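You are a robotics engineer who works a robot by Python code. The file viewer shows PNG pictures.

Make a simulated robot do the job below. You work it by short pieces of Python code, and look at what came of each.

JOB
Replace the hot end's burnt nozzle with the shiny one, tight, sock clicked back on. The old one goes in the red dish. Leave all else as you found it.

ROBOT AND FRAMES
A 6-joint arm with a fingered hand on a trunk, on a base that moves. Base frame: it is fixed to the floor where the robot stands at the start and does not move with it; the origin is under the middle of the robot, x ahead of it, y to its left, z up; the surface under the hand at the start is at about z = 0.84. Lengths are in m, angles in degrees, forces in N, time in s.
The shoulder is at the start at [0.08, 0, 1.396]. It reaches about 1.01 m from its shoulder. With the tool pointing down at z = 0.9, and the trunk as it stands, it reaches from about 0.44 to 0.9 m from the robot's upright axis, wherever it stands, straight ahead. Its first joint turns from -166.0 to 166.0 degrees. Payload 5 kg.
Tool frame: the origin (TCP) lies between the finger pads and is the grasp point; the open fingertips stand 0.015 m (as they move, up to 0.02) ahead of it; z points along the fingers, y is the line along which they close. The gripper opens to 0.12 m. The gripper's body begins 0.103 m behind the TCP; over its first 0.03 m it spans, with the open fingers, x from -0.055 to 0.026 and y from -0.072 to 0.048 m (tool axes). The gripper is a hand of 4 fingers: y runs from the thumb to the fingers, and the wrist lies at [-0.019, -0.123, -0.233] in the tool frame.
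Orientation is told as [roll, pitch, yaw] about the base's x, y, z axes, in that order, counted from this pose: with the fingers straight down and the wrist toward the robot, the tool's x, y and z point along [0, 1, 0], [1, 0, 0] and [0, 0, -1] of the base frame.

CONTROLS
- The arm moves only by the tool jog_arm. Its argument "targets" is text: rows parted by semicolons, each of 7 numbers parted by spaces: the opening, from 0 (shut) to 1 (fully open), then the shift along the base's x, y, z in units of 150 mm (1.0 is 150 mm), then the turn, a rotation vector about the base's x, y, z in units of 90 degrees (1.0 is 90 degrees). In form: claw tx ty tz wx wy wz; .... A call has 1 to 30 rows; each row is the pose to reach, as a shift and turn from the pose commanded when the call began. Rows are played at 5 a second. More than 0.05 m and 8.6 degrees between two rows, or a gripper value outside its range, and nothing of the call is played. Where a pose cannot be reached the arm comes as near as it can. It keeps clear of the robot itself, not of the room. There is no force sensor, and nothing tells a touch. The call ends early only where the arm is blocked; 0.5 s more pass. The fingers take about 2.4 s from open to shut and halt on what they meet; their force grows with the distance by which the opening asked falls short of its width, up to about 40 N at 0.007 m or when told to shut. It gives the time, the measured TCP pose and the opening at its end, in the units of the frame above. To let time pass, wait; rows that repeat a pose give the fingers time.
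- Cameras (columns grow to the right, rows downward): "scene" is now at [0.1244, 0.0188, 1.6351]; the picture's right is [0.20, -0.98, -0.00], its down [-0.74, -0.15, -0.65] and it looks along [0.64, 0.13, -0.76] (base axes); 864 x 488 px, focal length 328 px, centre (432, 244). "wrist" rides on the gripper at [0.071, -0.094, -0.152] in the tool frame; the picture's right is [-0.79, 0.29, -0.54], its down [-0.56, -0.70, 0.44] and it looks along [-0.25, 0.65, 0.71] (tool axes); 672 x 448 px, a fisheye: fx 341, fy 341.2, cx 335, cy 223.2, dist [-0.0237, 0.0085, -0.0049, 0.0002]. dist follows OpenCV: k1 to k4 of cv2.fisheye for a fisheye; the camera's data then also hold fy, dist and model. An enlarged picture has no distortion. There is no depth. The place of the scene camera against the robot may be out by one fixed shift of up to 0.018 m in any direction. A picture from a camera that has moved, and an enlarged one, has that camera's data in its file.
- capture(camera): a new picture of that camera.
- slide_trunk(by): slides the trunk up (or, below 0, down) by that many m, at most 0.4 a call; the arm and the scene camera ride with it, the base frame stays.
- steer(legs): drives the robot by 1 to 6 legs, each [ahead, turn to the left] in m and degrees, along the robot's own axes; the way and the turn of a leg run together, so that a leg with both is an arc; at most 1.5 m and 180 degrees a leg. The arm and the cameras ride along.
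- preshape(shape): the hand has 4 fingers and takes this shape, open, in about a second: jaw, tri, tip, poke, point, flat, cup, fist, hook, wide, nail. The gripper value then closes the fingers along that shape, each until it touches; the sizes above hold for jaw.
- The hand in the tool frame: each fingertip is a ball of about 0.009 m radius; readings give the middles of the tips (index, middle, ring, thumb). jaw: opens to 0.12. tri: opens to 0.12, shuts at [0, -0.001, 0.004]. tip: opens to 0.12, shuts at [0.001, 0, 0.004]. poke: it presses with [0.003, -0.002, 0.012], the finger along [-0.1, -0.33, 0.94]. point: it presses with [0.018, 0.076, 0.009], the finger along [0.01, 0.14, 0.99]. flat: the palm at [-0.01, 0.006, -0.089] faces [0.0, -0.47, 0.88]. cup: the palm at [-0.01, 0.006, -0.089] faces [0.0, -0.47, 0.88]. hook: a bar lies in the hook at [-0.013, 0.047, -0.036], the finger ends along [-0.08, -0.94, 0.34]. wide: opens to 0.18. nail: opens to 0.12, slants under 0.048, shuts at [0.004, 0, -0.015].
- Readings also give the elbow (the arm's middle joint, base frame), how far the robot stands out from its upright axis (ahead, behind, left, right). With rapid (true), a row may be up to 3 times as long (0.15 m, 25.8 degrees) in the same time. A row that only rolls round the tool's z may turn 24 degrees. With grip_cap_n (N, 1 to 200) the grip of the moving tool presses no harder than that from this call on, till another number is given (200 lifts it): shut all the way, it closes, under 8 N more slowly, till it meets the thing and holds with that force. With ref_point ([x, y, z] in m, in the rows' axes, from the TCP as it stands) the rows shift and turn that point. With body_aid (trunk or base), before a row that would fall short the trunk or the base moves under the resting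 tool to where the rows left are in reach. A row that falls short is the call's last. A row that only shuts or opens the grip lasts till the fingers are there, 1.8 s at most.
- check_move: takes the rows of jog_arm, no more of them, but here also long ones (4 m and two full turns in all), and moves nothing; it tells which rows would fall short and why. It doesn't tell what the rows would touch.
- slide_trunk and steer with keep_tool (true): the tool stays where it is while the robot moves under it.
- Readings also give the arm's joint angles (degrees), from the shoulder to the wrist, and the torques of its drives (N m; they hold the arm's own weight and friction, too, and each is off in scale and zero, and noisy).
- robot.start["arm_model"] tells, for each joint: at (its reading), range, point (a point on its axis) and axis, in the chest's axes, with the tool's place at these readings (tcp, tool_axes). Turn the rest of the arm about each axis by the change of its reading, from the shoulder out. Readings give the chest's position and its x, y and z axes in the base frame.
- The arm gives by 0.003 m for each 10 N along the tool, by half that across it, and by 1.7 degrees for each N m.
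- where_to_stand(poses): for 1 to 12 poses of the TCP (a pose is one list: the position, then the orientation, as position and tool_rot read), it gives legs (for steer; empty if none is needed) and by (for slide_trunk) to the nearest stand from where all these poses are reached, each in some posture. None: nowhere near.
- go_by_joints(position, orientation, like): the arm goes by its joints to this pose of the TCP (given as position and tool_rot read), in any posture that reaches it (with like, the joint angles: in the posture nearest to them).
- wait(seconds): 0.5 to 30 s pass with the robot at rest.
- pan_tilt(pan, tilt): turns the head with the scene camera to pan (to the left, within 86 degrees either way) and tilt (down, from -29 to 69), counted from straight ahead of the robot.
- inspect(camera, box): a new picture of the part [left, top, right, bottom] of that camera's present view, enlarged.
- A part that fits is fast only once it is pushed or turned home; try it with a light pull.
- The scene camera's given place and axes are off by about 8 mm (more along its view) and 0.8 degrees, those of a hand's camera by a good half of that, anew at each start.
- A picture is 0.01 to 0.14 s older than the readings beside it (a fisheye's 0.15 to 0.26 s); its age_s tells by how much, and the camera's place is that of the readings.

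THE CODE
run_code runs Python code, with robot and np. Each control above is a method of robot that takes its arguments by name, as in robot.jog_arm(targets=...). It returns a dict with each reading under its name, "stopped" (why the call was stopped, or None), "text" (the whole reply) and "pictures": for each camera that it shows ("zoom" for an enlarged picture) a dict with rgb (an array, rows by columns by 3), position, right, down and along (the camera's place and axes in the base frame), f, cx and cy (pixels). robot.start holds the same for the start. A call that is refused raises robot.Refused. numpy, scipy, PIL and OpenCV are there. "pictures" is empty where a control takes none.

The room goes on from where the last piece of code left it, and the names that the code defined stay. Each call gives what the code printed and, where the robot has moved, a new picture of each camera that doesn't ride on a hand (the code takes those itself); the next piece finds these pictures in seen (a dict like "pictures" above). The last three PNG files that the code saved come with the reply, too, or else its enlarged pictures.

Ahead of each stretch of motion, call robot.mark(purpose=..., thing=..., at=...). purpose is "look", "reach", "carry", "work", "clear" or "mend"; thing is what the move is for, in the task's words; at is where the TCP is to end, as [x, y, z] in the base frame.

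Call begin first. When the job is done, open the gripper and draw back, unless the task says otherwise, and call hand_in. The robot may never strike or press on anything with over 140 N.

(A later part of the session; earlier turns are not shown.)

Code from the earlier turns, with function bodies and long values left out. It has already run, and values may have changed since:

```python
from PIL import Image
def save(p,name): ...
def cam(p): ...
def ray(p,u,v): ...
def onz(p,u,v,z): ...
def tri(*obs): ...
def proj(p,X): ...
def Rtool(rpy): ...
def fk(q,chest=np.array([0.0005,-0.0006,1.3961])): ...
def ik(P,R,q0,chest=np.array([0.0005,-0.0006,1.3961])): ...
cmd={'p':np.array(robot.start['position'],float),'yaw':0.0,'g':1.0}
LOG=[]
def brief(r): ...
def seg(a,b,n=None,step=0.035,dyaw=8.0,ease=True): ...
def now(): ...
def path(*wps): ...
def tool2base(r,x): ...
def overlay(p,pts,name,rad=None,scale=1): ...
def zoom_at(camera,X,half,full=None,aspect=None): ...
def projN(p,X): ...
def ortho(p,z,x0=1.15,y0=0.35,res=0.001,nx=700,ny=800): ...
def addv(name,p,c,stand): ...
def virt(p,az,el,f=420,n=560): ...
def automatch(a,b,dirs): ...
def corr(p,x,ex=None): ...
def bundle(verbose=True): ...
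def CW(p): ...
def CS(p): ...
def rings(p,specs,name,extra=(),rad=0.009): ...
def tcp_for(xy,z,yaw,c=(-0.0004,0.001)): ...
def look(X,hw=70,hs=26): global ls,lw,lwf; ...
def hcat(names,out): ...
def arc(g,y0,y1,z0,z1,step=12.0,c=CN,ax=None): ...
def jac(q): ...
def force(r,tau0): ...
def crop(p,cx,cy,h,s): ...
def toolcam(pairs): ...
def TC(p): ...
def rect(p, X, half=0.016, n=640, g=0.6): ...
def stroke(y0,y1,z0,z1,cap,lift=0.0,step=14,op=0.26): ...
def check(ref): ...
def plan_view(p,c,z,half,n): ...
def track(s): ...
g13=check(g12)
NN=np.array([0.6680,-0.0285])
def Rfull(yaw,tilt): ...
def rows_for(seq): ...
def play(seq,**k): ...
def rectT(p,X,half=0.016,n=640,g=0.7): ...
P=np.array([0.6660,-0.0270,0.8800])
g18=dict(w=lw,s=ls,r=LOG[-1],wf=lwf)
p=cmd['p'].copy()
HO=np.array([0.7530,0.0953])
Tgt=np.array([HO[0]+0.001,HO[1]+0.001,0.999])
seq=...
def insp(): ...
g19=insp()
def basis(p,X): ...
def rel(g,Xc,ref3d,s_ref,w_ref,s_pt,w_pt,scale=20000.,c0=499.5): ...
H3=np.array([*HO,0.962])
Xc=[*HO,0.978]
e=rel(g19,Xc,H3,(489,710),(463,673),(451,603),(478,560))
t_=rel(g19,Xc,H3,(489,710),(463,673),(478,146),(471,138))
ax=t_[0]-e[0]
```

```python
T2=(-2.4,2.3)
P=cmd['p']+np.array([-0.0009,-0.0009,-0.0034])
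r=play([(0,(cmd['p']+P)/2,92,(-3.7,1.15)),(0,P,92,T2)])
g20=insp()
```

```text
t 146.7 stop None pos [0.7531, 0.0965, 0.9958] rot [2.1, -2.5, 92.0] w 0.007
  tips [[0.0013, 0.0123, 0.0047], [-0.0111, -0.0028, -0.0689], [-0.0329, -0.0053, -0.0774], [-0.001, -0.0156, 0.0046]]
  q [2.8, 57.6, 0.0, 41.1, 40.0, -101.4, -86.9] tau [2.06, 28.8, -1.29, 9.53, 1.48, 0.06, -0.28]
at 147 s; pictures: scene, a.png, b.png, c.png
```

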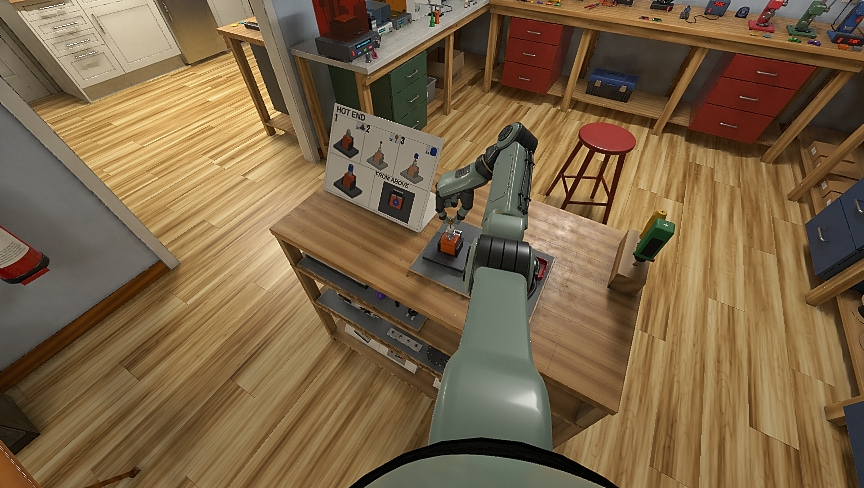

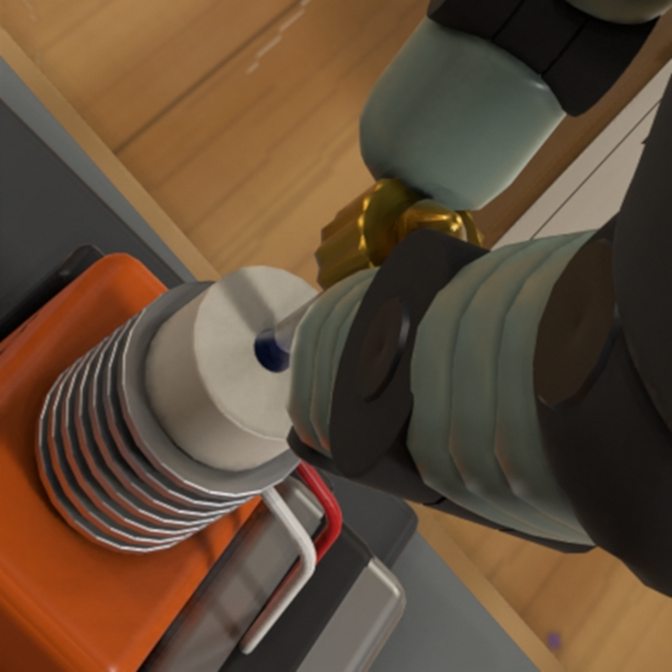

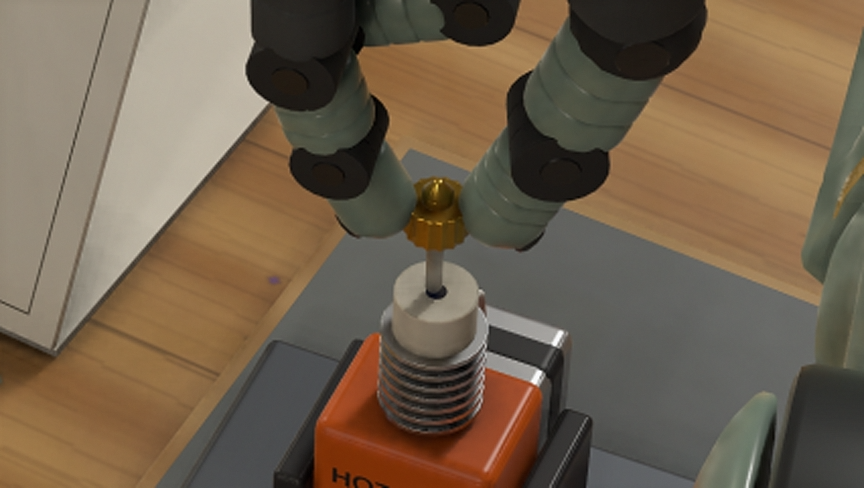

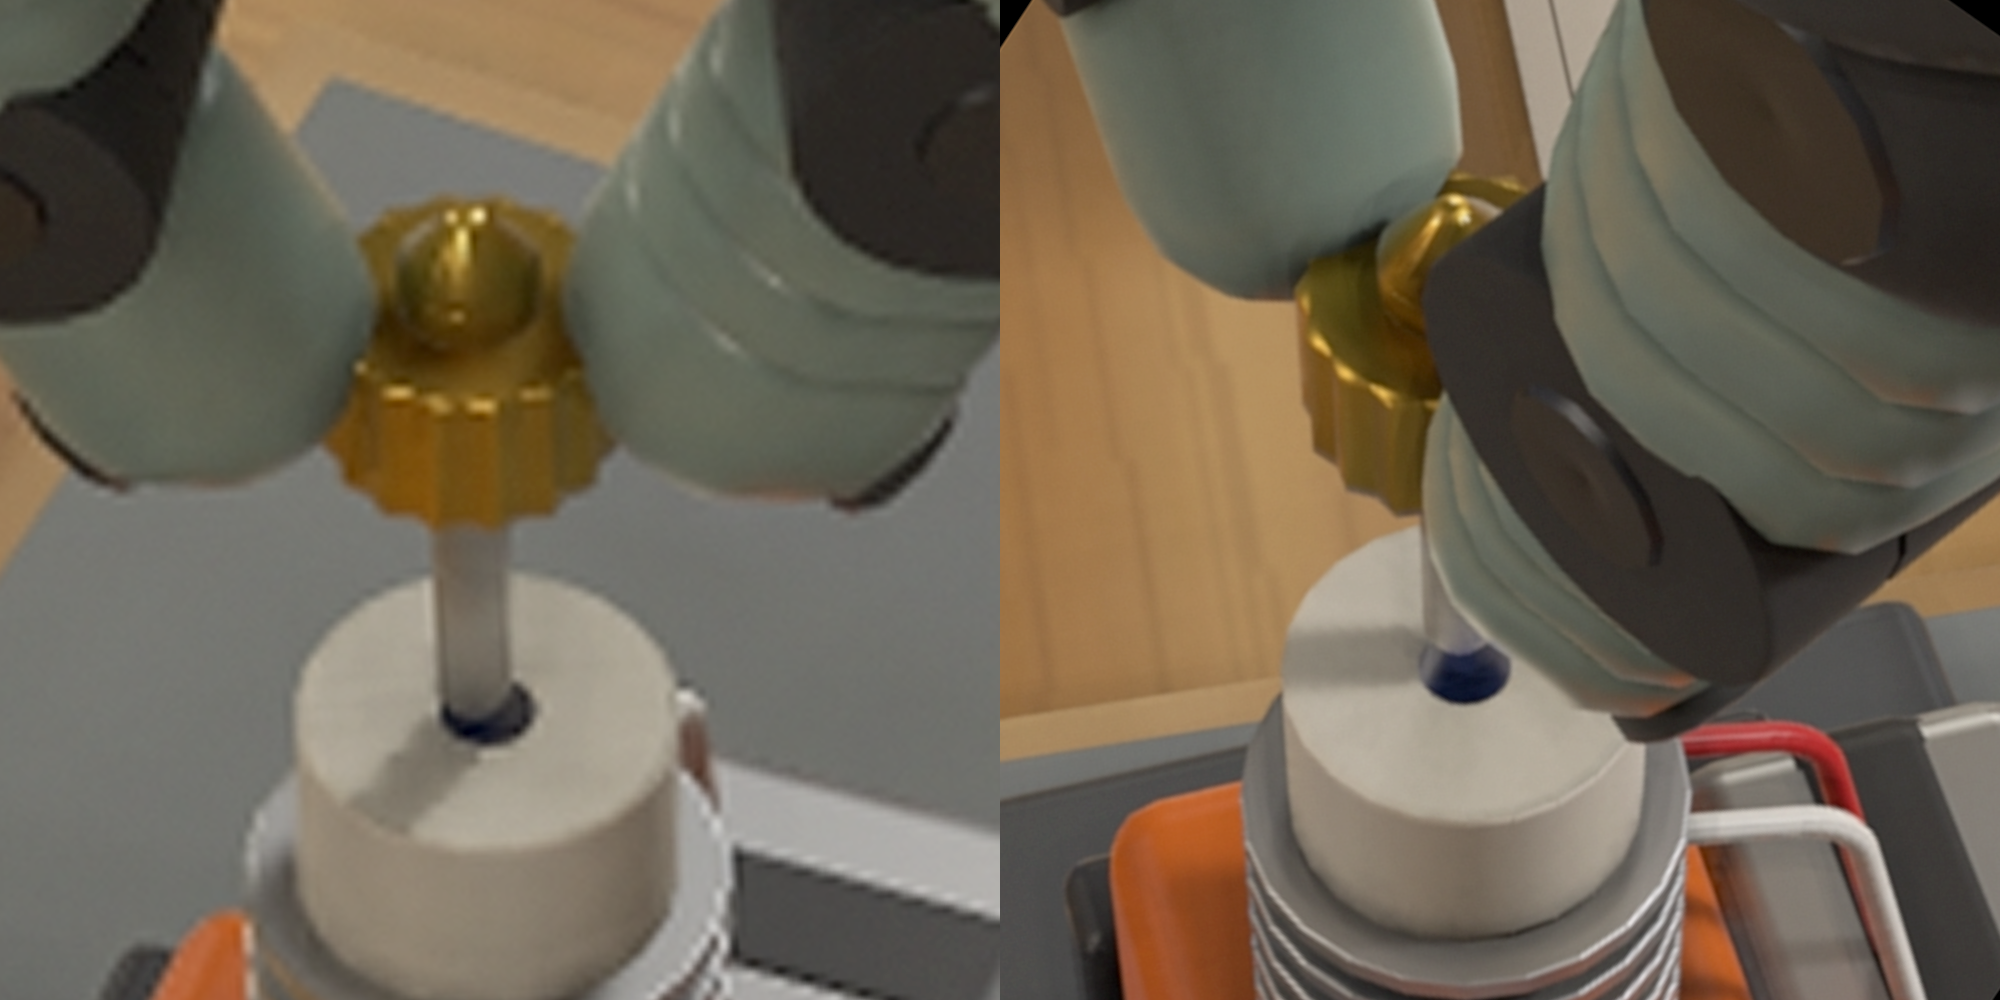

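```python
e=rel(g20,Xc,H3,(488,711),(465,665),(475,688),(460,625));t_=rel(g20,Xc,H3,(488,711),(465,665),(468,216),(457,205))
print(e,t_);ax=t_[0]-e[0];print('axis',ax,np.degrees(ax[:2]/ax[2]))
P=cmd['p'].copy();P[:2]-=np.clip(e[0][:2],-1,1)/1000
r=play([(0,P+[0,0,0.0003],92),(0,P-[0,0,0.001],92),(0,P-[0,0,0.0025],92),(0,P-[0,0,0.004],92),(0,P-[0,0,0.006],92)])
g21=insp()
```

```text
(array([0.1296, 0.8874, 1.8691]), [np.float64(0.36), np.float64(0.36)]) (array([ 0.1277,  1.2273, 35.6265]), [np.float64(0.47), np.float64(0.47)])
axis [-0.0019  0.3399 33.7574] [-0.0033  0.5769]
t 148.0 stop None pos [0.7525, 0.0955, 0.9891] rot [2.1, -2.5, 91.9] w 0.0069
  tips [[0.0013, 0.0123, 0.0047], [-0.0111, -0.0028, -0.0689], [-0.0329, -0.0053, -0.0774], [-0.001, -0.0156, 0.0046]]
  q [3.0, 57.5, 0.0, 40.2, 39.9, -100.7, -87.6] tau [1.62, 28.56, -1.35, 9.6, 1.41, 0.12, -0.33]
at 148 s; pictures: scene, a.png, b.png, c.png
```

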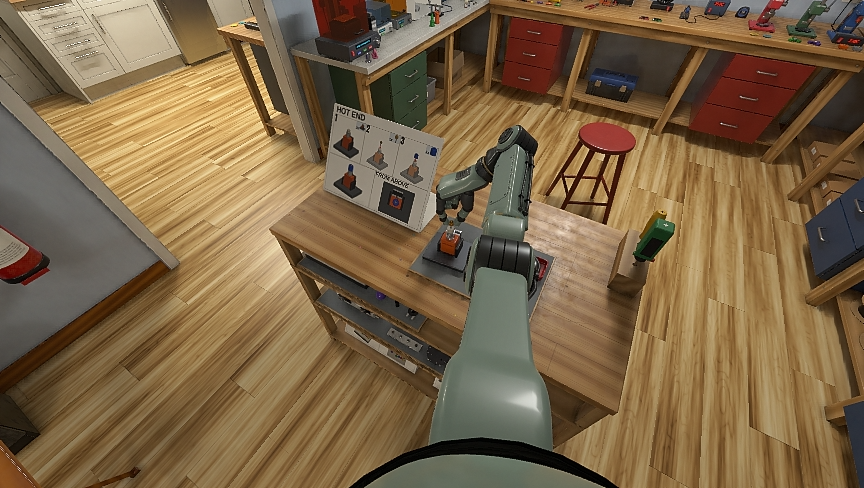

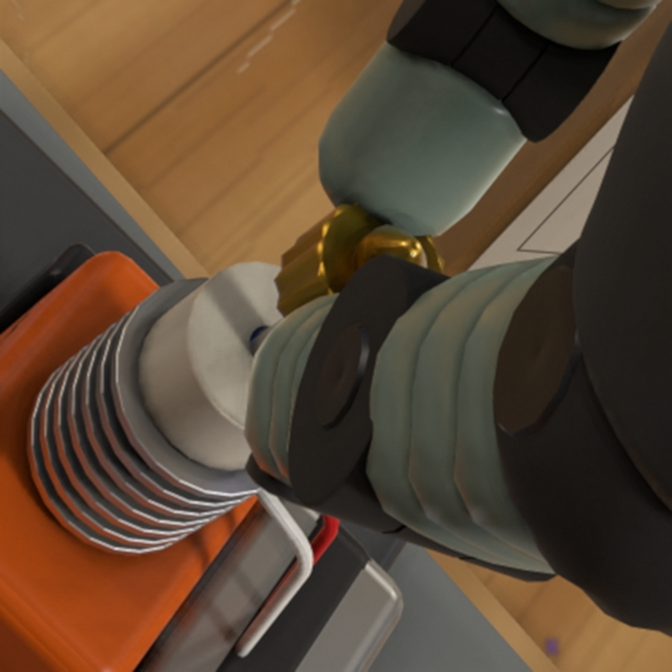

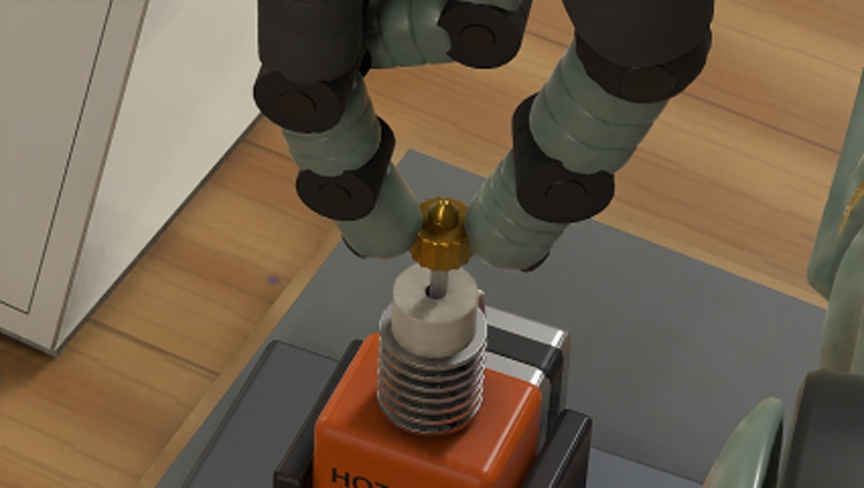

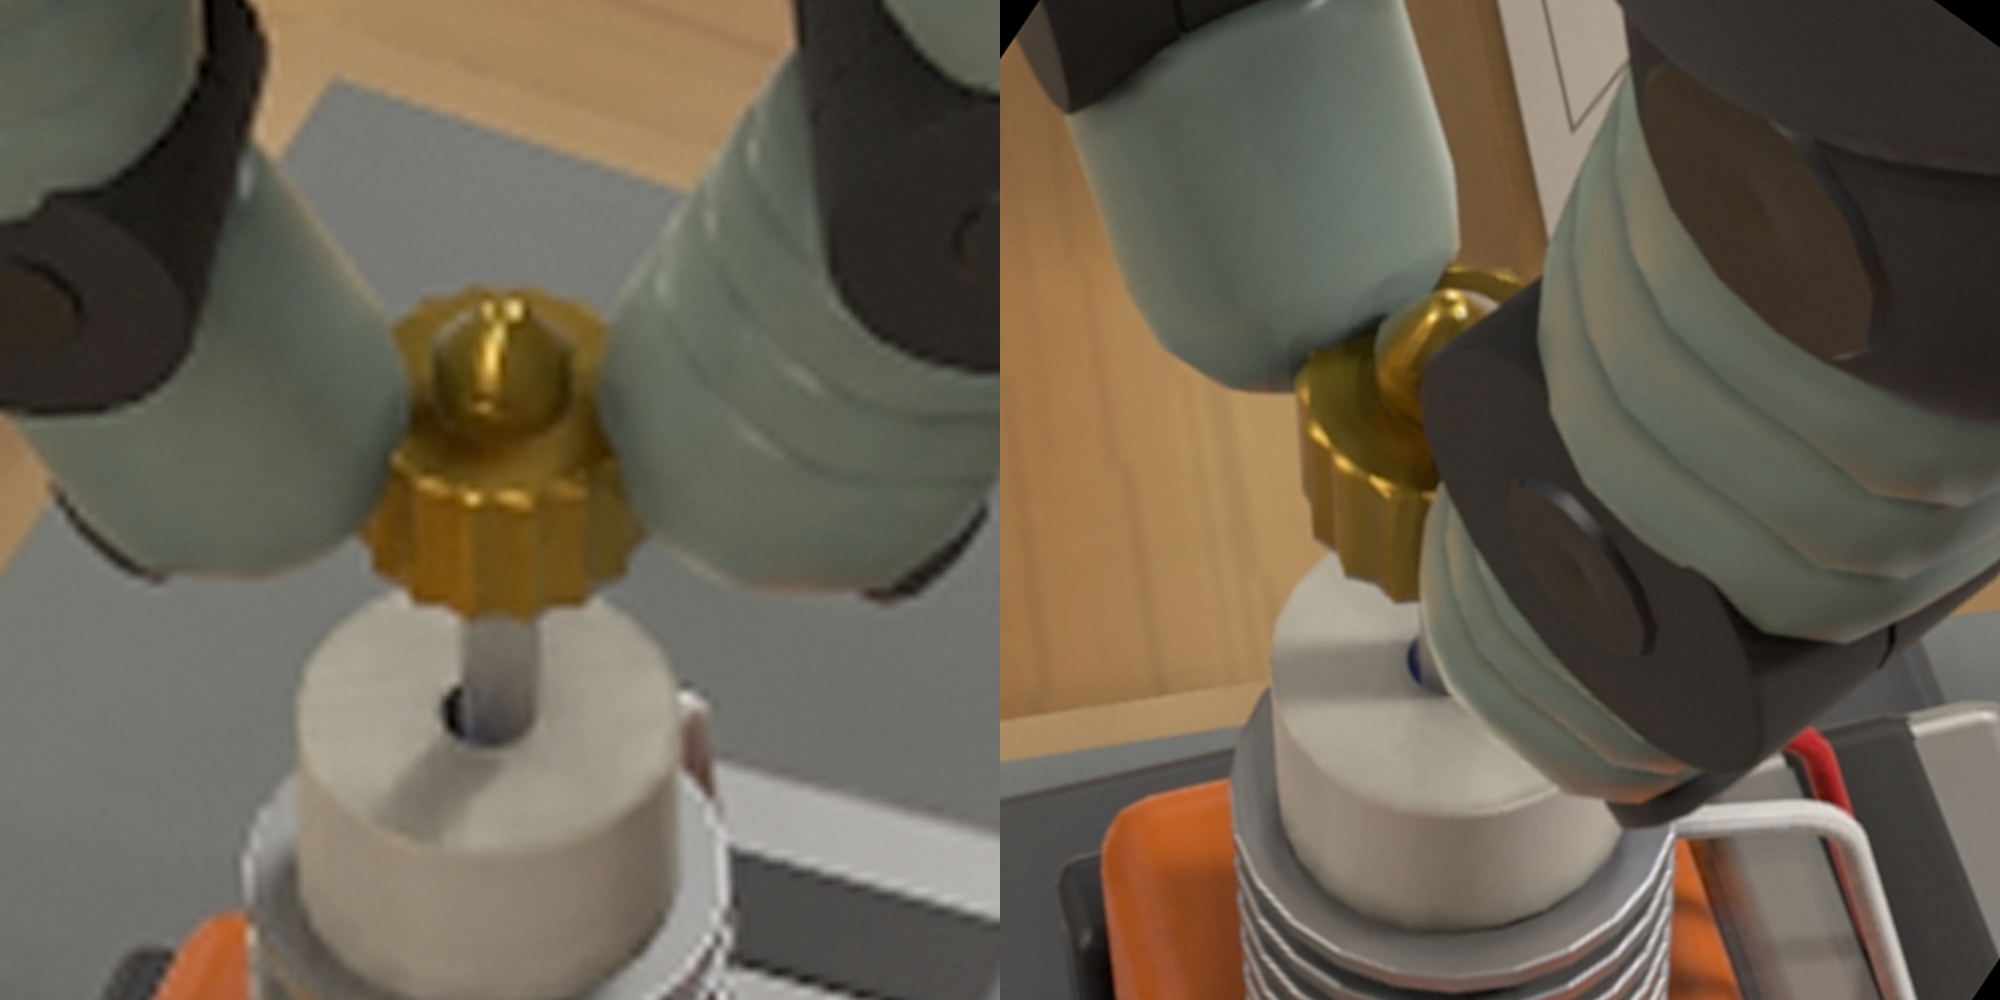

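```python
P=cmd['p']+np.array([0,0.0005,0]);P[2]=0.9765
robot.mark(purpose='carry',thing='shiny nozzle',at=P.tolist())
r=play(path((0,P,92,dict(n=6))))
def insp2():
    look(np.array([*HO,0.968]),hw=40,hs=20);g=dict(w=lw,s=ls,r=LOG[-1],wf=lwf)
    return g
def cmp(ref,g):
    Xc=[*HO,0.964];Image.fromarray(np.hstack([rect(CS(ref['s']),Xc),rect(CS(g['s']),Xc)])).save('c.png')
g22=insp2();cmp(g13,g22);print(cmd)
```

```text
t 149.5 stop None pos [0.7521, 0.0948, 0.977] rot [2.1, -2.3, 92.0] w 0.0062
  tips [[0.0013, 0.0123, 0.0047], [-0.0111, -0.0028, -0.0689], [-0.0329, -0.0053, -0.0774], [-0.001, -0.0156, 0.0046]]
  q [3.0, 57.7, 0.0, 37.7, 39.7, -98.9, -89.1] tau [2.2, 27.0, -1.32, 8.55, 0.93, 0.12, -0.49]
{'p': array([0.753 , 0.095 , 0.9765]), 'yaw': 92.0, 'g': 0.0, 'tilt': array([-2.4,  2.3])}
at 150 s; pictures: scene, a.png, b.png, c.png
```

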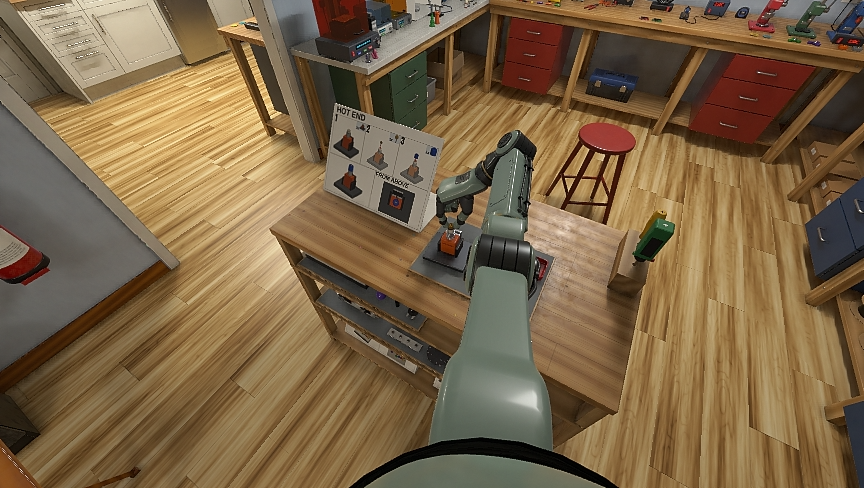

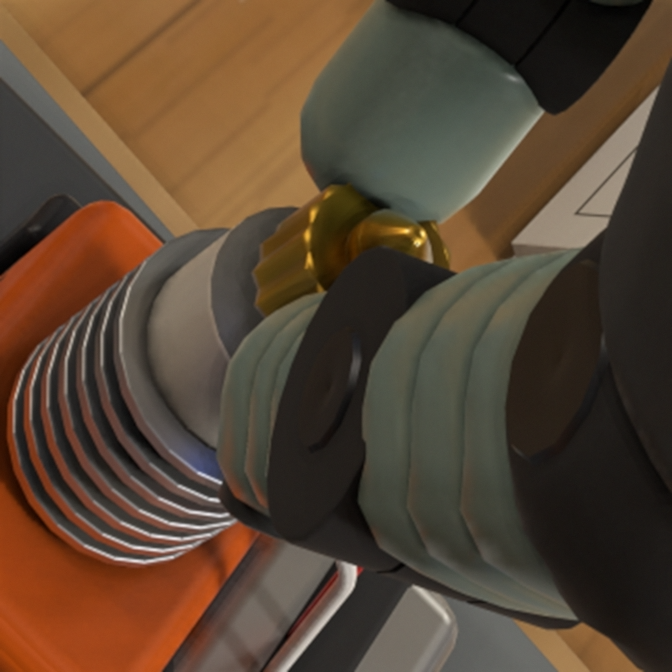

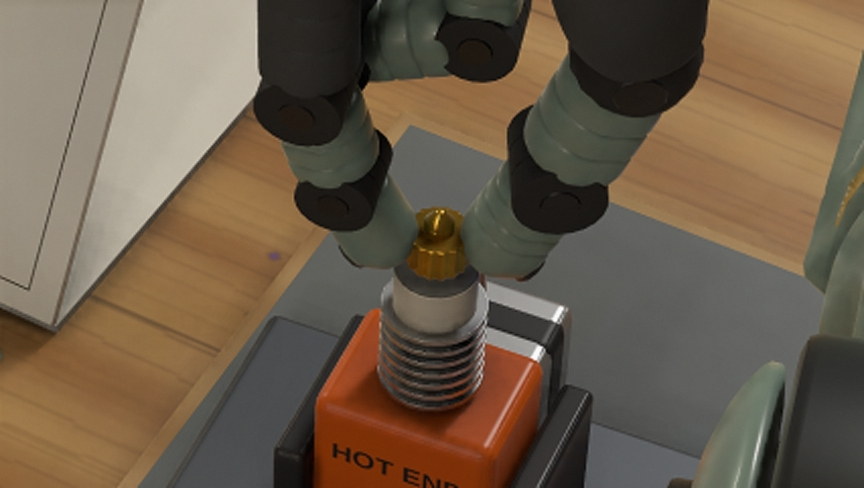

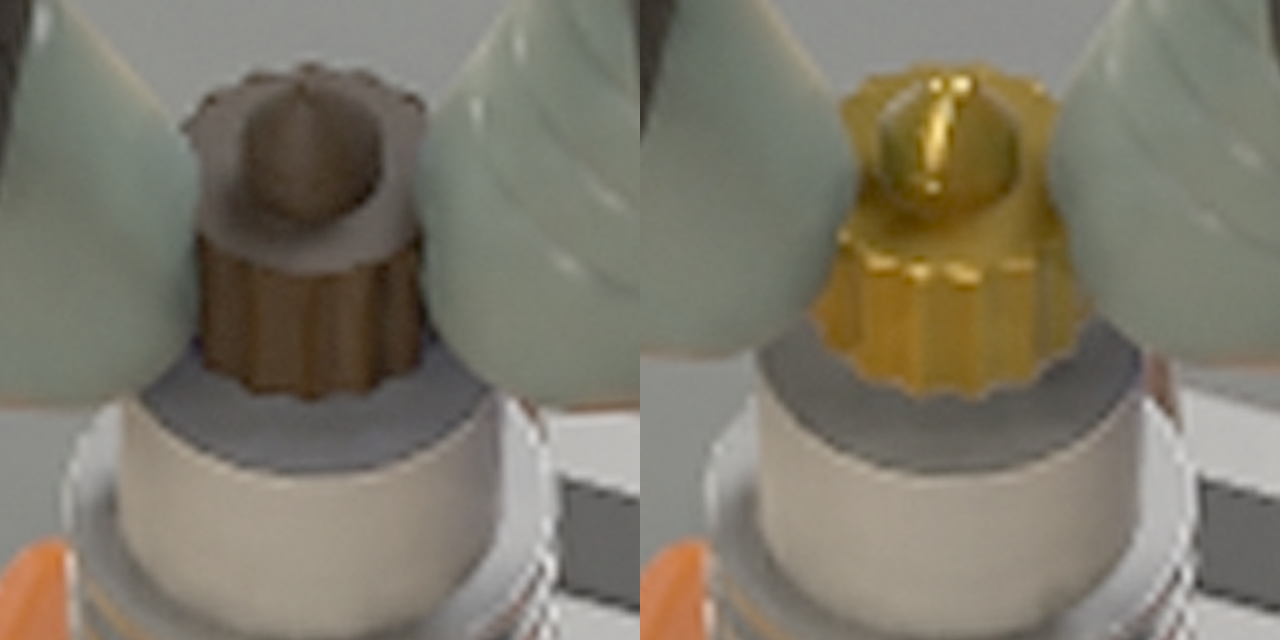

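```python
AX=np.array([0.7530,0.0948]);CT=(0.0001,-0.0004)
seq=arc(0,92,-92,0.9763,0.9752,step=12,c=CT)
print(robot.check_move(targets=rows_for(seq))['text'])
robot.mark(purpose='work',thing='shiny nozzle',at=seq[-1][1].tolist())
try: r=play(seq)
except robot.Refused as e:
    print('refused',e); r=play(arc(0,92,-92,0.9763,0.9752,step=8.4,c=CT))
g23=insp2();cmp(g22,g23);print(track(g23['s']))
```

```text
every row is in reach
fingertips at the last pose, as now bent (base frame): [[0.755, 0.081, 0.971], [0.739, 0.101, 1.043], [0.717, 0.104, 1.05], [0.752, 0.109, 0.97]]
t 153.6 stop None pos [0.7515, 0.0944, 0.9773] rot [2.5, -2.7, -92.3] w 0.0064
  tips [[0.002, 0.0121, 0.0058], [-0.0111, -0.0028, -0.0689], [-0.0329, -0.0053, -0.0774], [-0.0012, -0.0156, 0.0032]]
  q [-19.4, 52.5, 0.0, 48.1, -40.1, -109.9, 101.4] tau [3.21, 25.4, -1.77, 6.91, -0.71, 0.29, -0.33]
(array([0.7531, 0.0953]), 0.977)
at 154 s; pictures: scene, a.png, b.png, c.png
```

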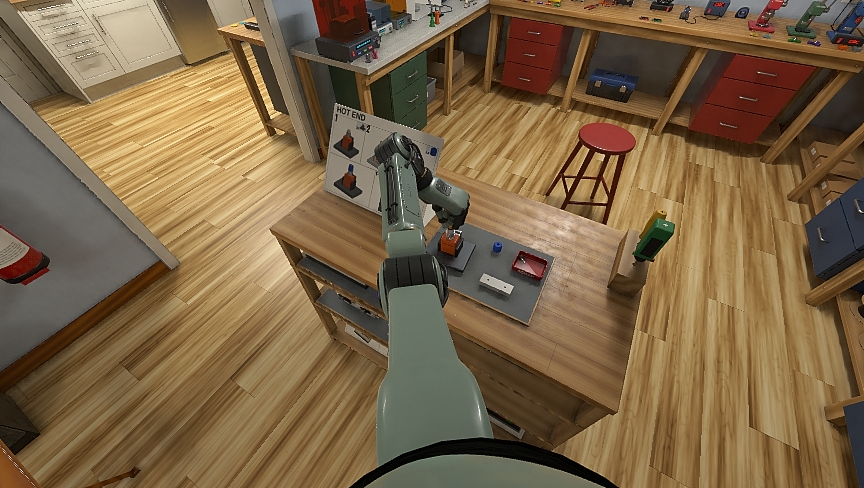

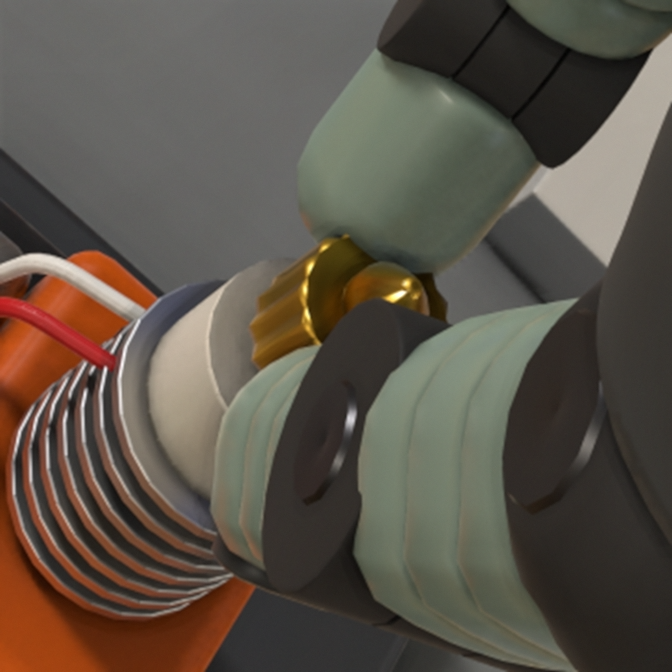

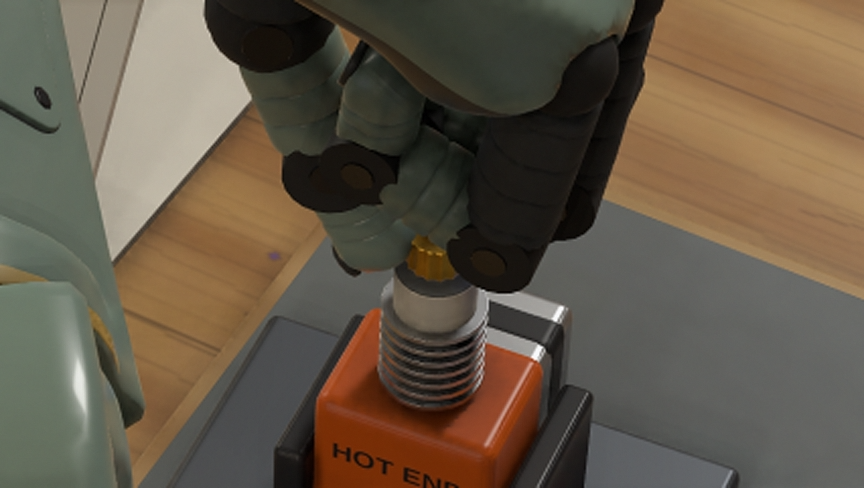

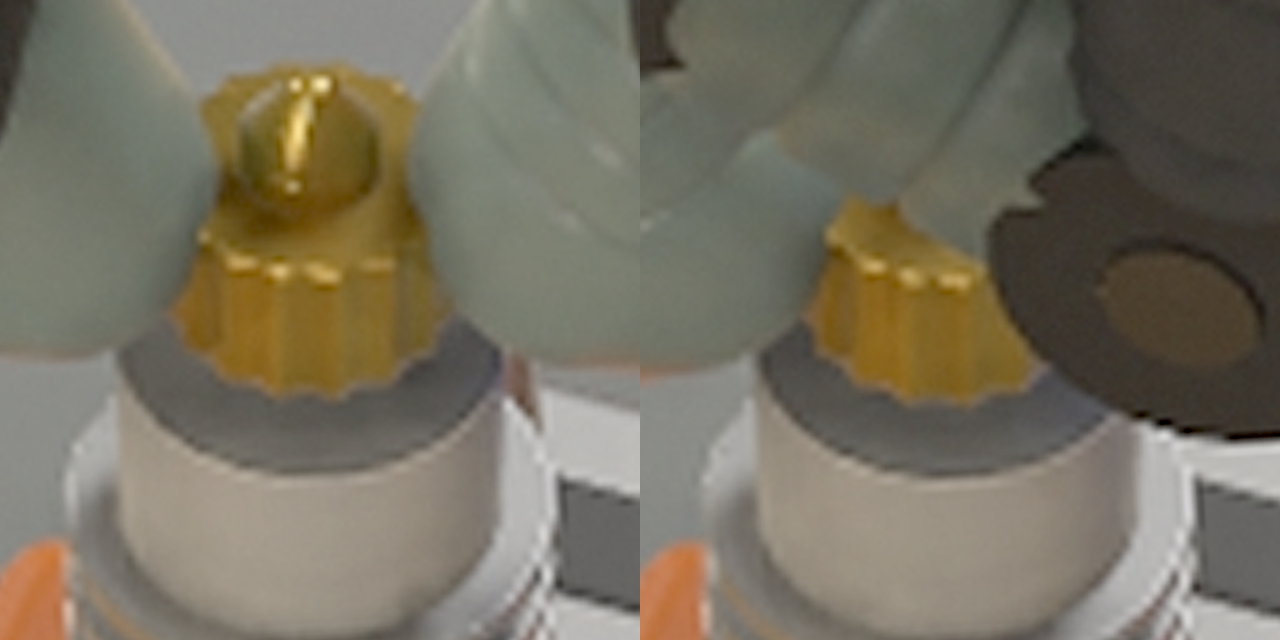

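```python
AX=np.array([0.7530,0.0951]);CN=(0.0006,-0.001)
def stroke(y0,y1,z0,z1,cap,step=14,op=0.24):
    p=cmd['p'].copy();yb=cmd['yaw']
    back=arc(op,yb,y0,p[2],z0,step=21,c=CN)
    seq=[(op,p,yb)]
    if np.any(cmd['tilt']!=0):
        seq+=[(op,tcp_for(AX,p[2],yb+6,CN),yb+6,(0.,0.))];back=[b+((0.,0.),) for b in arc(op,yb+6,y0,p[2],z0,step=21,c=CN)]
    seq+=back+[(0.0,)+tuple(back[-1][1:])]
    r=play(seq,grip_cap_n=cap)
    t=r['fingertips'];ok=abs(t[0][0]-t[3][0])<0.006 and 0.022<t[0][1]-t[3][1]<0.032
    if r['stopped'] or not ok: print('CHECK GRIP');return None
    global gmid
    gmid=insp2()
    r=play(arc(0,y0,y1,z0,z1,step=step,c=CN))
    t=r['fingertips'];ok=abs(t[0][0]-t[3][0])<0.006 and 0.022<t[0][1]-t[3][1]<0.032
    if r['stopped'] or not ok: print('CHECK GRIP 2');return None
    return r
robot.mark(purpose='work',thing='shiny nozzle',at=tcp_for(AX,0.9726,-92,CN).tolist())
r=stroke(94,-92,0.9738,0.9730,11)
if r: r=stroke(94,-92,0.9734,0.9726,11)
g24=insp2();cmp(gmid,g24);print(track(g24['s']))
```

```text
t 160.0 stop None pos [0.7531, 0.0957, 0.9722] rot [0.3, 0.0, 93.9] w 0.0092
  tips [[0.0018, 0.013, 0.0045], [-0.0113, -0.0032, -0.0682], [-0.0323, -0.0067, -0.0778], [0.0001, -0.0142, 0.0038]]
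  q [2.1, 56.4, 0.0, 40.5, 37.3, -99.3, -90.4] tau [0.85, 30.75, -1.79, 11.04, 1.85, 0.76, -0.44]
t 163.5 stop None pos [0.7528, 0.0944, 0.9724] rot [-0.1, -0.3, -92.2] w 0.0093
  tips [[0.0018, 0.013, 0.0045], [-0.0116, -0.003, -0.0694], [-0.0333, -0.0051, -0.0783], [-0.0003, -0.0164, 0.0029]]
  q [-18.4, 53.9, 0.0, 45.8, -37.0, -110.1, 100.7] tau [0.95, 30.58, -1.55, 10.37, -1.48, 0.13, -0.25]
t 169.1 stop None pos [0.7531, 0.0973, 0.9742] rot [0.3, 0.0, 93.9] w 0.0082
  tips [[0.0019, 0.0123, 0.0048], [-0.0119, -0.005, -0.0617], [-0.0327, -0.0074, -0.071], [-0.0003, -0.0164, 0.0029]]
  q [2.0, 56.3, 0.0, 41.0, 37.3, -99.4, -90.1] tau [1.41, 28.85, -1.88, 10.13, 1.78, 0.11, -0.39]
t 172.5 stop None pos [0.753, 0.0946, 0.9736] rot [0.3, -0.2, -92.2] w 0.0082
  tips [[0.0019, 0.0123, 0.0048], [-0.0114, -0.0035, -0.0688], [-0.0337, -0.0043, -0.0781], [-0.0009, -0.0162, 0.0031]]
  q [-18.4, 53.6, 0.0, 46.3, -37.1, -110.0, 100.7] tau [1.43, 28.35, -2.06, 8.93, -0.57, 0.45, -0.34]
(array([0.7534, 0.0951]), 0.956)
at 173 s; pictures: scene, a.png, b.png, c.png
```

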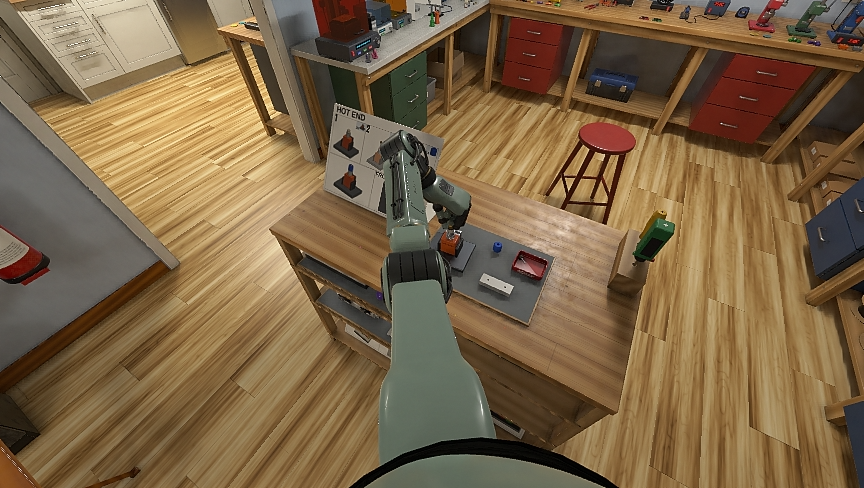

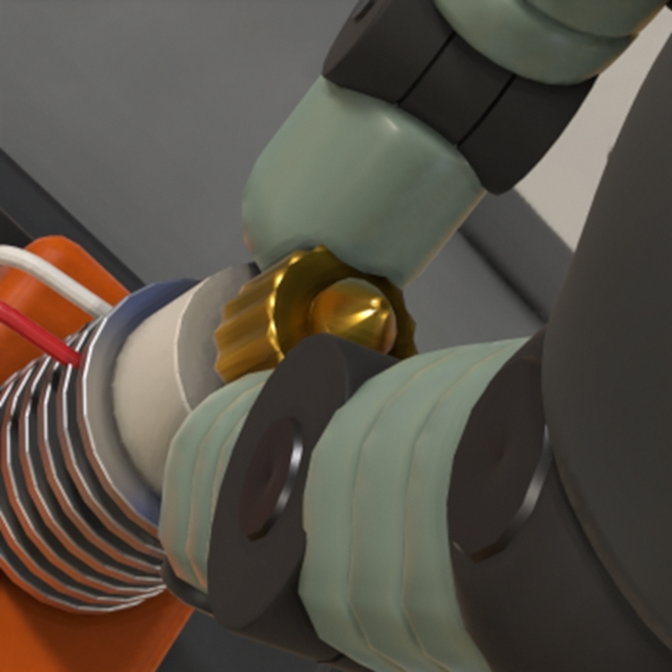

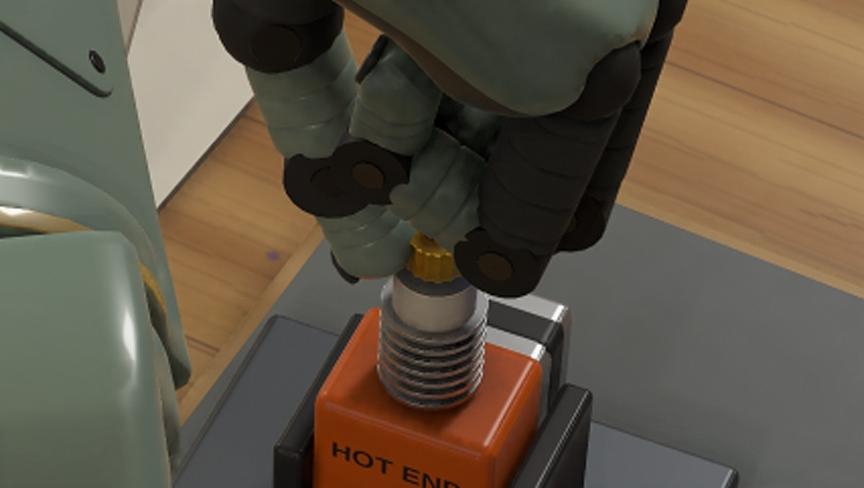

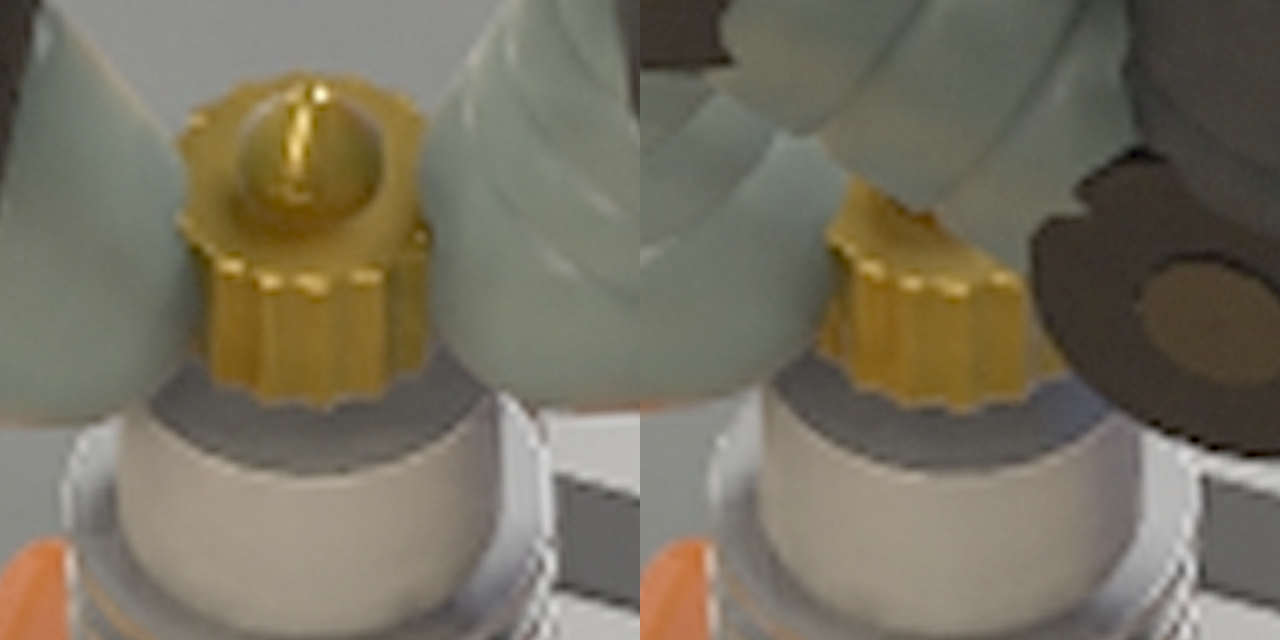

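```python
AX=np.array([0.7532,0.0951])
robot.mark(purpose='work',thing='shiny nozzle',at=tcp_for(AX,0.9715,-92,CN).tolist())
for z0 in (0.9730,0.9726,0.9722):
    r=stroke(94,-92,z0,z0-0.0007,11)
    if not r: break
g25=insp2();cmp(gmid,g25);print(track(g25['s']))
```

```text
t 178.1 stop None pos [0.7536, 0.096, 0.9743] rot [0.1, -0.1, 94.1] w 0.0079
  tips [[0.0019, 0.0123, 0.0048], [-0.0118, -0.0043, -0.0622], [-0.034, -0.0085, -0.0707], [0.0, -0.0156, 0.0024]]
  q [2.0, 56.4, 0.0, 40.6, 37.4, -99.3, -90.5] tau [2.07, 29.49, -1.56, 9.81, 1.4, 0.06, -0.34]
t 181.7 stop None pos [0.7527, 0.0941, 0.9726] rot [0.0, -0.3, -92.1] w 0.007
  tips [[0.0014, 0.0106, 0.0049], [-0.01, -0.0035, -0.0684], [-0.0334, -0.0051, -0.0767], [-0.0017, -0.0166, 0.0035]]
  q [-18.4, 53.7, 0.0, 46.0, -37.3, -110.0, 100.5] tau [0.11, 28.96, -1.92, 9.27, -0.55, 0.25, -0.35]
t 187.3 stop None pos [0.7539, 0.0961, 0.9743] rot [0.3, 0.1, 93.7] w 0.0115
  tips [[0.002, 0.0124, 0.0058], [-0.0115, -0.004, -0.0575], [-0.0328, -0.0079, -0.0678], [-0.0002, -0.015, 0.0031]]
  q [2.0, 56.5, 0.0, 40.5, 37.2, -99.3, -90.2] tau [1.43, 29.14, -1.81, 9.16, 1.79, 0.15, -0.36]
t 191.0 stop None pos [0.7531, 0.0938, 0.9724] rot [0.4, -0.1, -92.3] w 0.0088
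  tips [[0.002, 0.0124, 0.0058], [-0.0106, -0.0033, -0.0699], [-0.0342, -0.0047, -0.0781], [-0.0012, -0.0146, 0.0028]]
  q [-18.4, 53.6, 0.0, 46.4, -37.1, -110.0, 100.8] tau [2.84, 28.28, -1.22, 9.27, -1.08, 0.66, -0.16]
t 196.6 stop None pos [0.7542, 0.0968, 0.9711] rot [0.0, -0.2, 93.7] w 0.0122
  tips [[0.002, 0.0124, 0.0058], [-0.0121, -0.0039, -0.0601], [-0.0328, -0.0083, -0.0703], [-0.0002, -0.0155, 0.0028]]
  q [2.1, 56.2, 0.0, 40.8, 37.4, -99.2, -90.4] tau [1.63, 28.92, -1.31, 9.65, 1.57, 0.1, -0.43]
t 200.6 stop None pos [0.753, 0.0942, 0.9719] rot [0.3, -0.3, -92.1] w 0.0123
  tips [[0.0018, 0.0118, 0.004], [-0.0106, -0.003, -0.0698], [-0.0328, -0.0041, -0.0776], [-0.0002, -0.0155, 0.0028]]
  q [-18.4, 53.4, 0.0, 46.4, -37.2, -109.9, 100.7] tau [1.17, 26.55, -1.65, 8.51, -0.76, -0.42, -0.49]
(array([0.7537, 0.095 ]), 0.959)
at 201 s; pictures: scene, a.png, b.png, c.png
```

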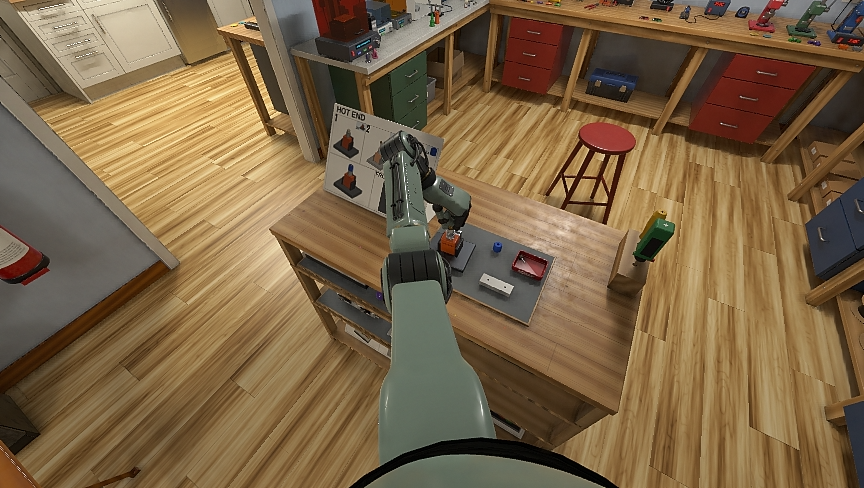

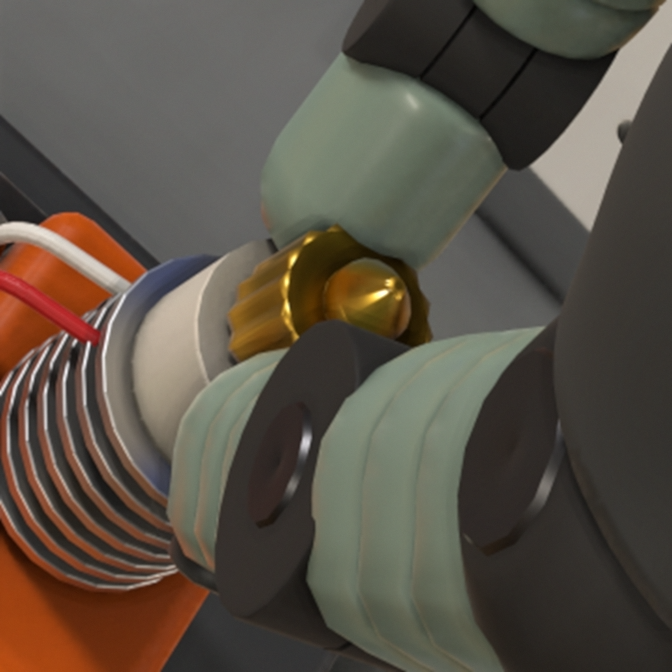

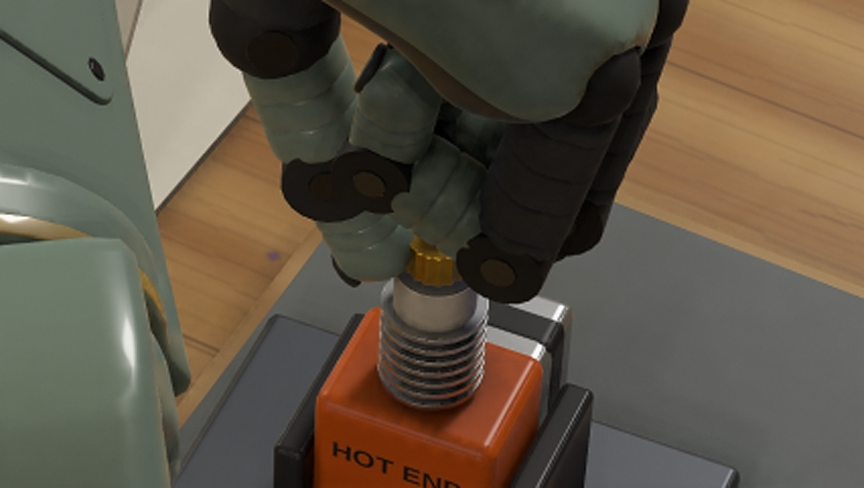

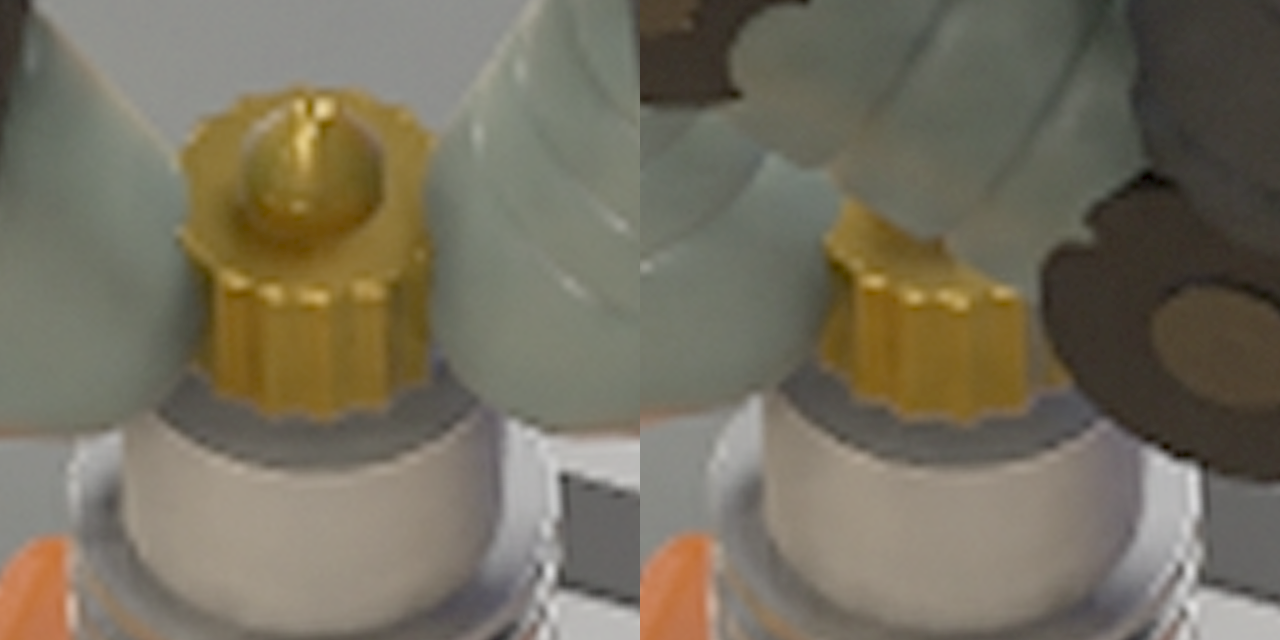

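```python
AX=np.array([0.7535,0.0950])
robot.mark(purpose='work',thing='shiny nozzle',at=tcp_for(AX,0.9713,-92,CN).tolist())
r=stroke(94,-92,0.9718,0.9713,11)
g26=insp2();cmp(gmid,g26);print(track(g26['s']))
```

```text
t 206.6 stop None pos [0.7526, 0.0958, 0.972] rot [0.1, -0.1, 93.8] w 0.0106
  tips [[0.0021, 0.013, 0.0048], [-0.0111, -0.0058, -0.0625], [-0.0333, -0.0084, -0.0723], [0.0003, -0.0145, 0.003]]
  q [2.1, 56.3, 0.0, 40.6, 37.4, -99.1, -90.5] tau [0.96, 28.92, -1.55, 9.13, 1.52, 0.09, -0.4]
t 210.2 stop None pos [0.7507, 0.0937, 0.9726] rot [0.1, -0.1, -91.8] w 0.0097
  tips [[0.0008, 0.0123, 0.0049], [-0.0108, -0.0023, -0.0701], [-0.0328, -0.0058, -0.0776], [0.0001, -0.0155, 0.0035]]
  q [-18.3, 53.5, 0.0, 46.4, -36.9, -109.9, 100.5] tau [1.29, 26.28, -1.41, 7.98, -0.42, -0.22, -0.46]
(array([0.7537, 0.0949]), 0.965)
at 210 s; pictures: scene, a.png, b.png, c.png
```

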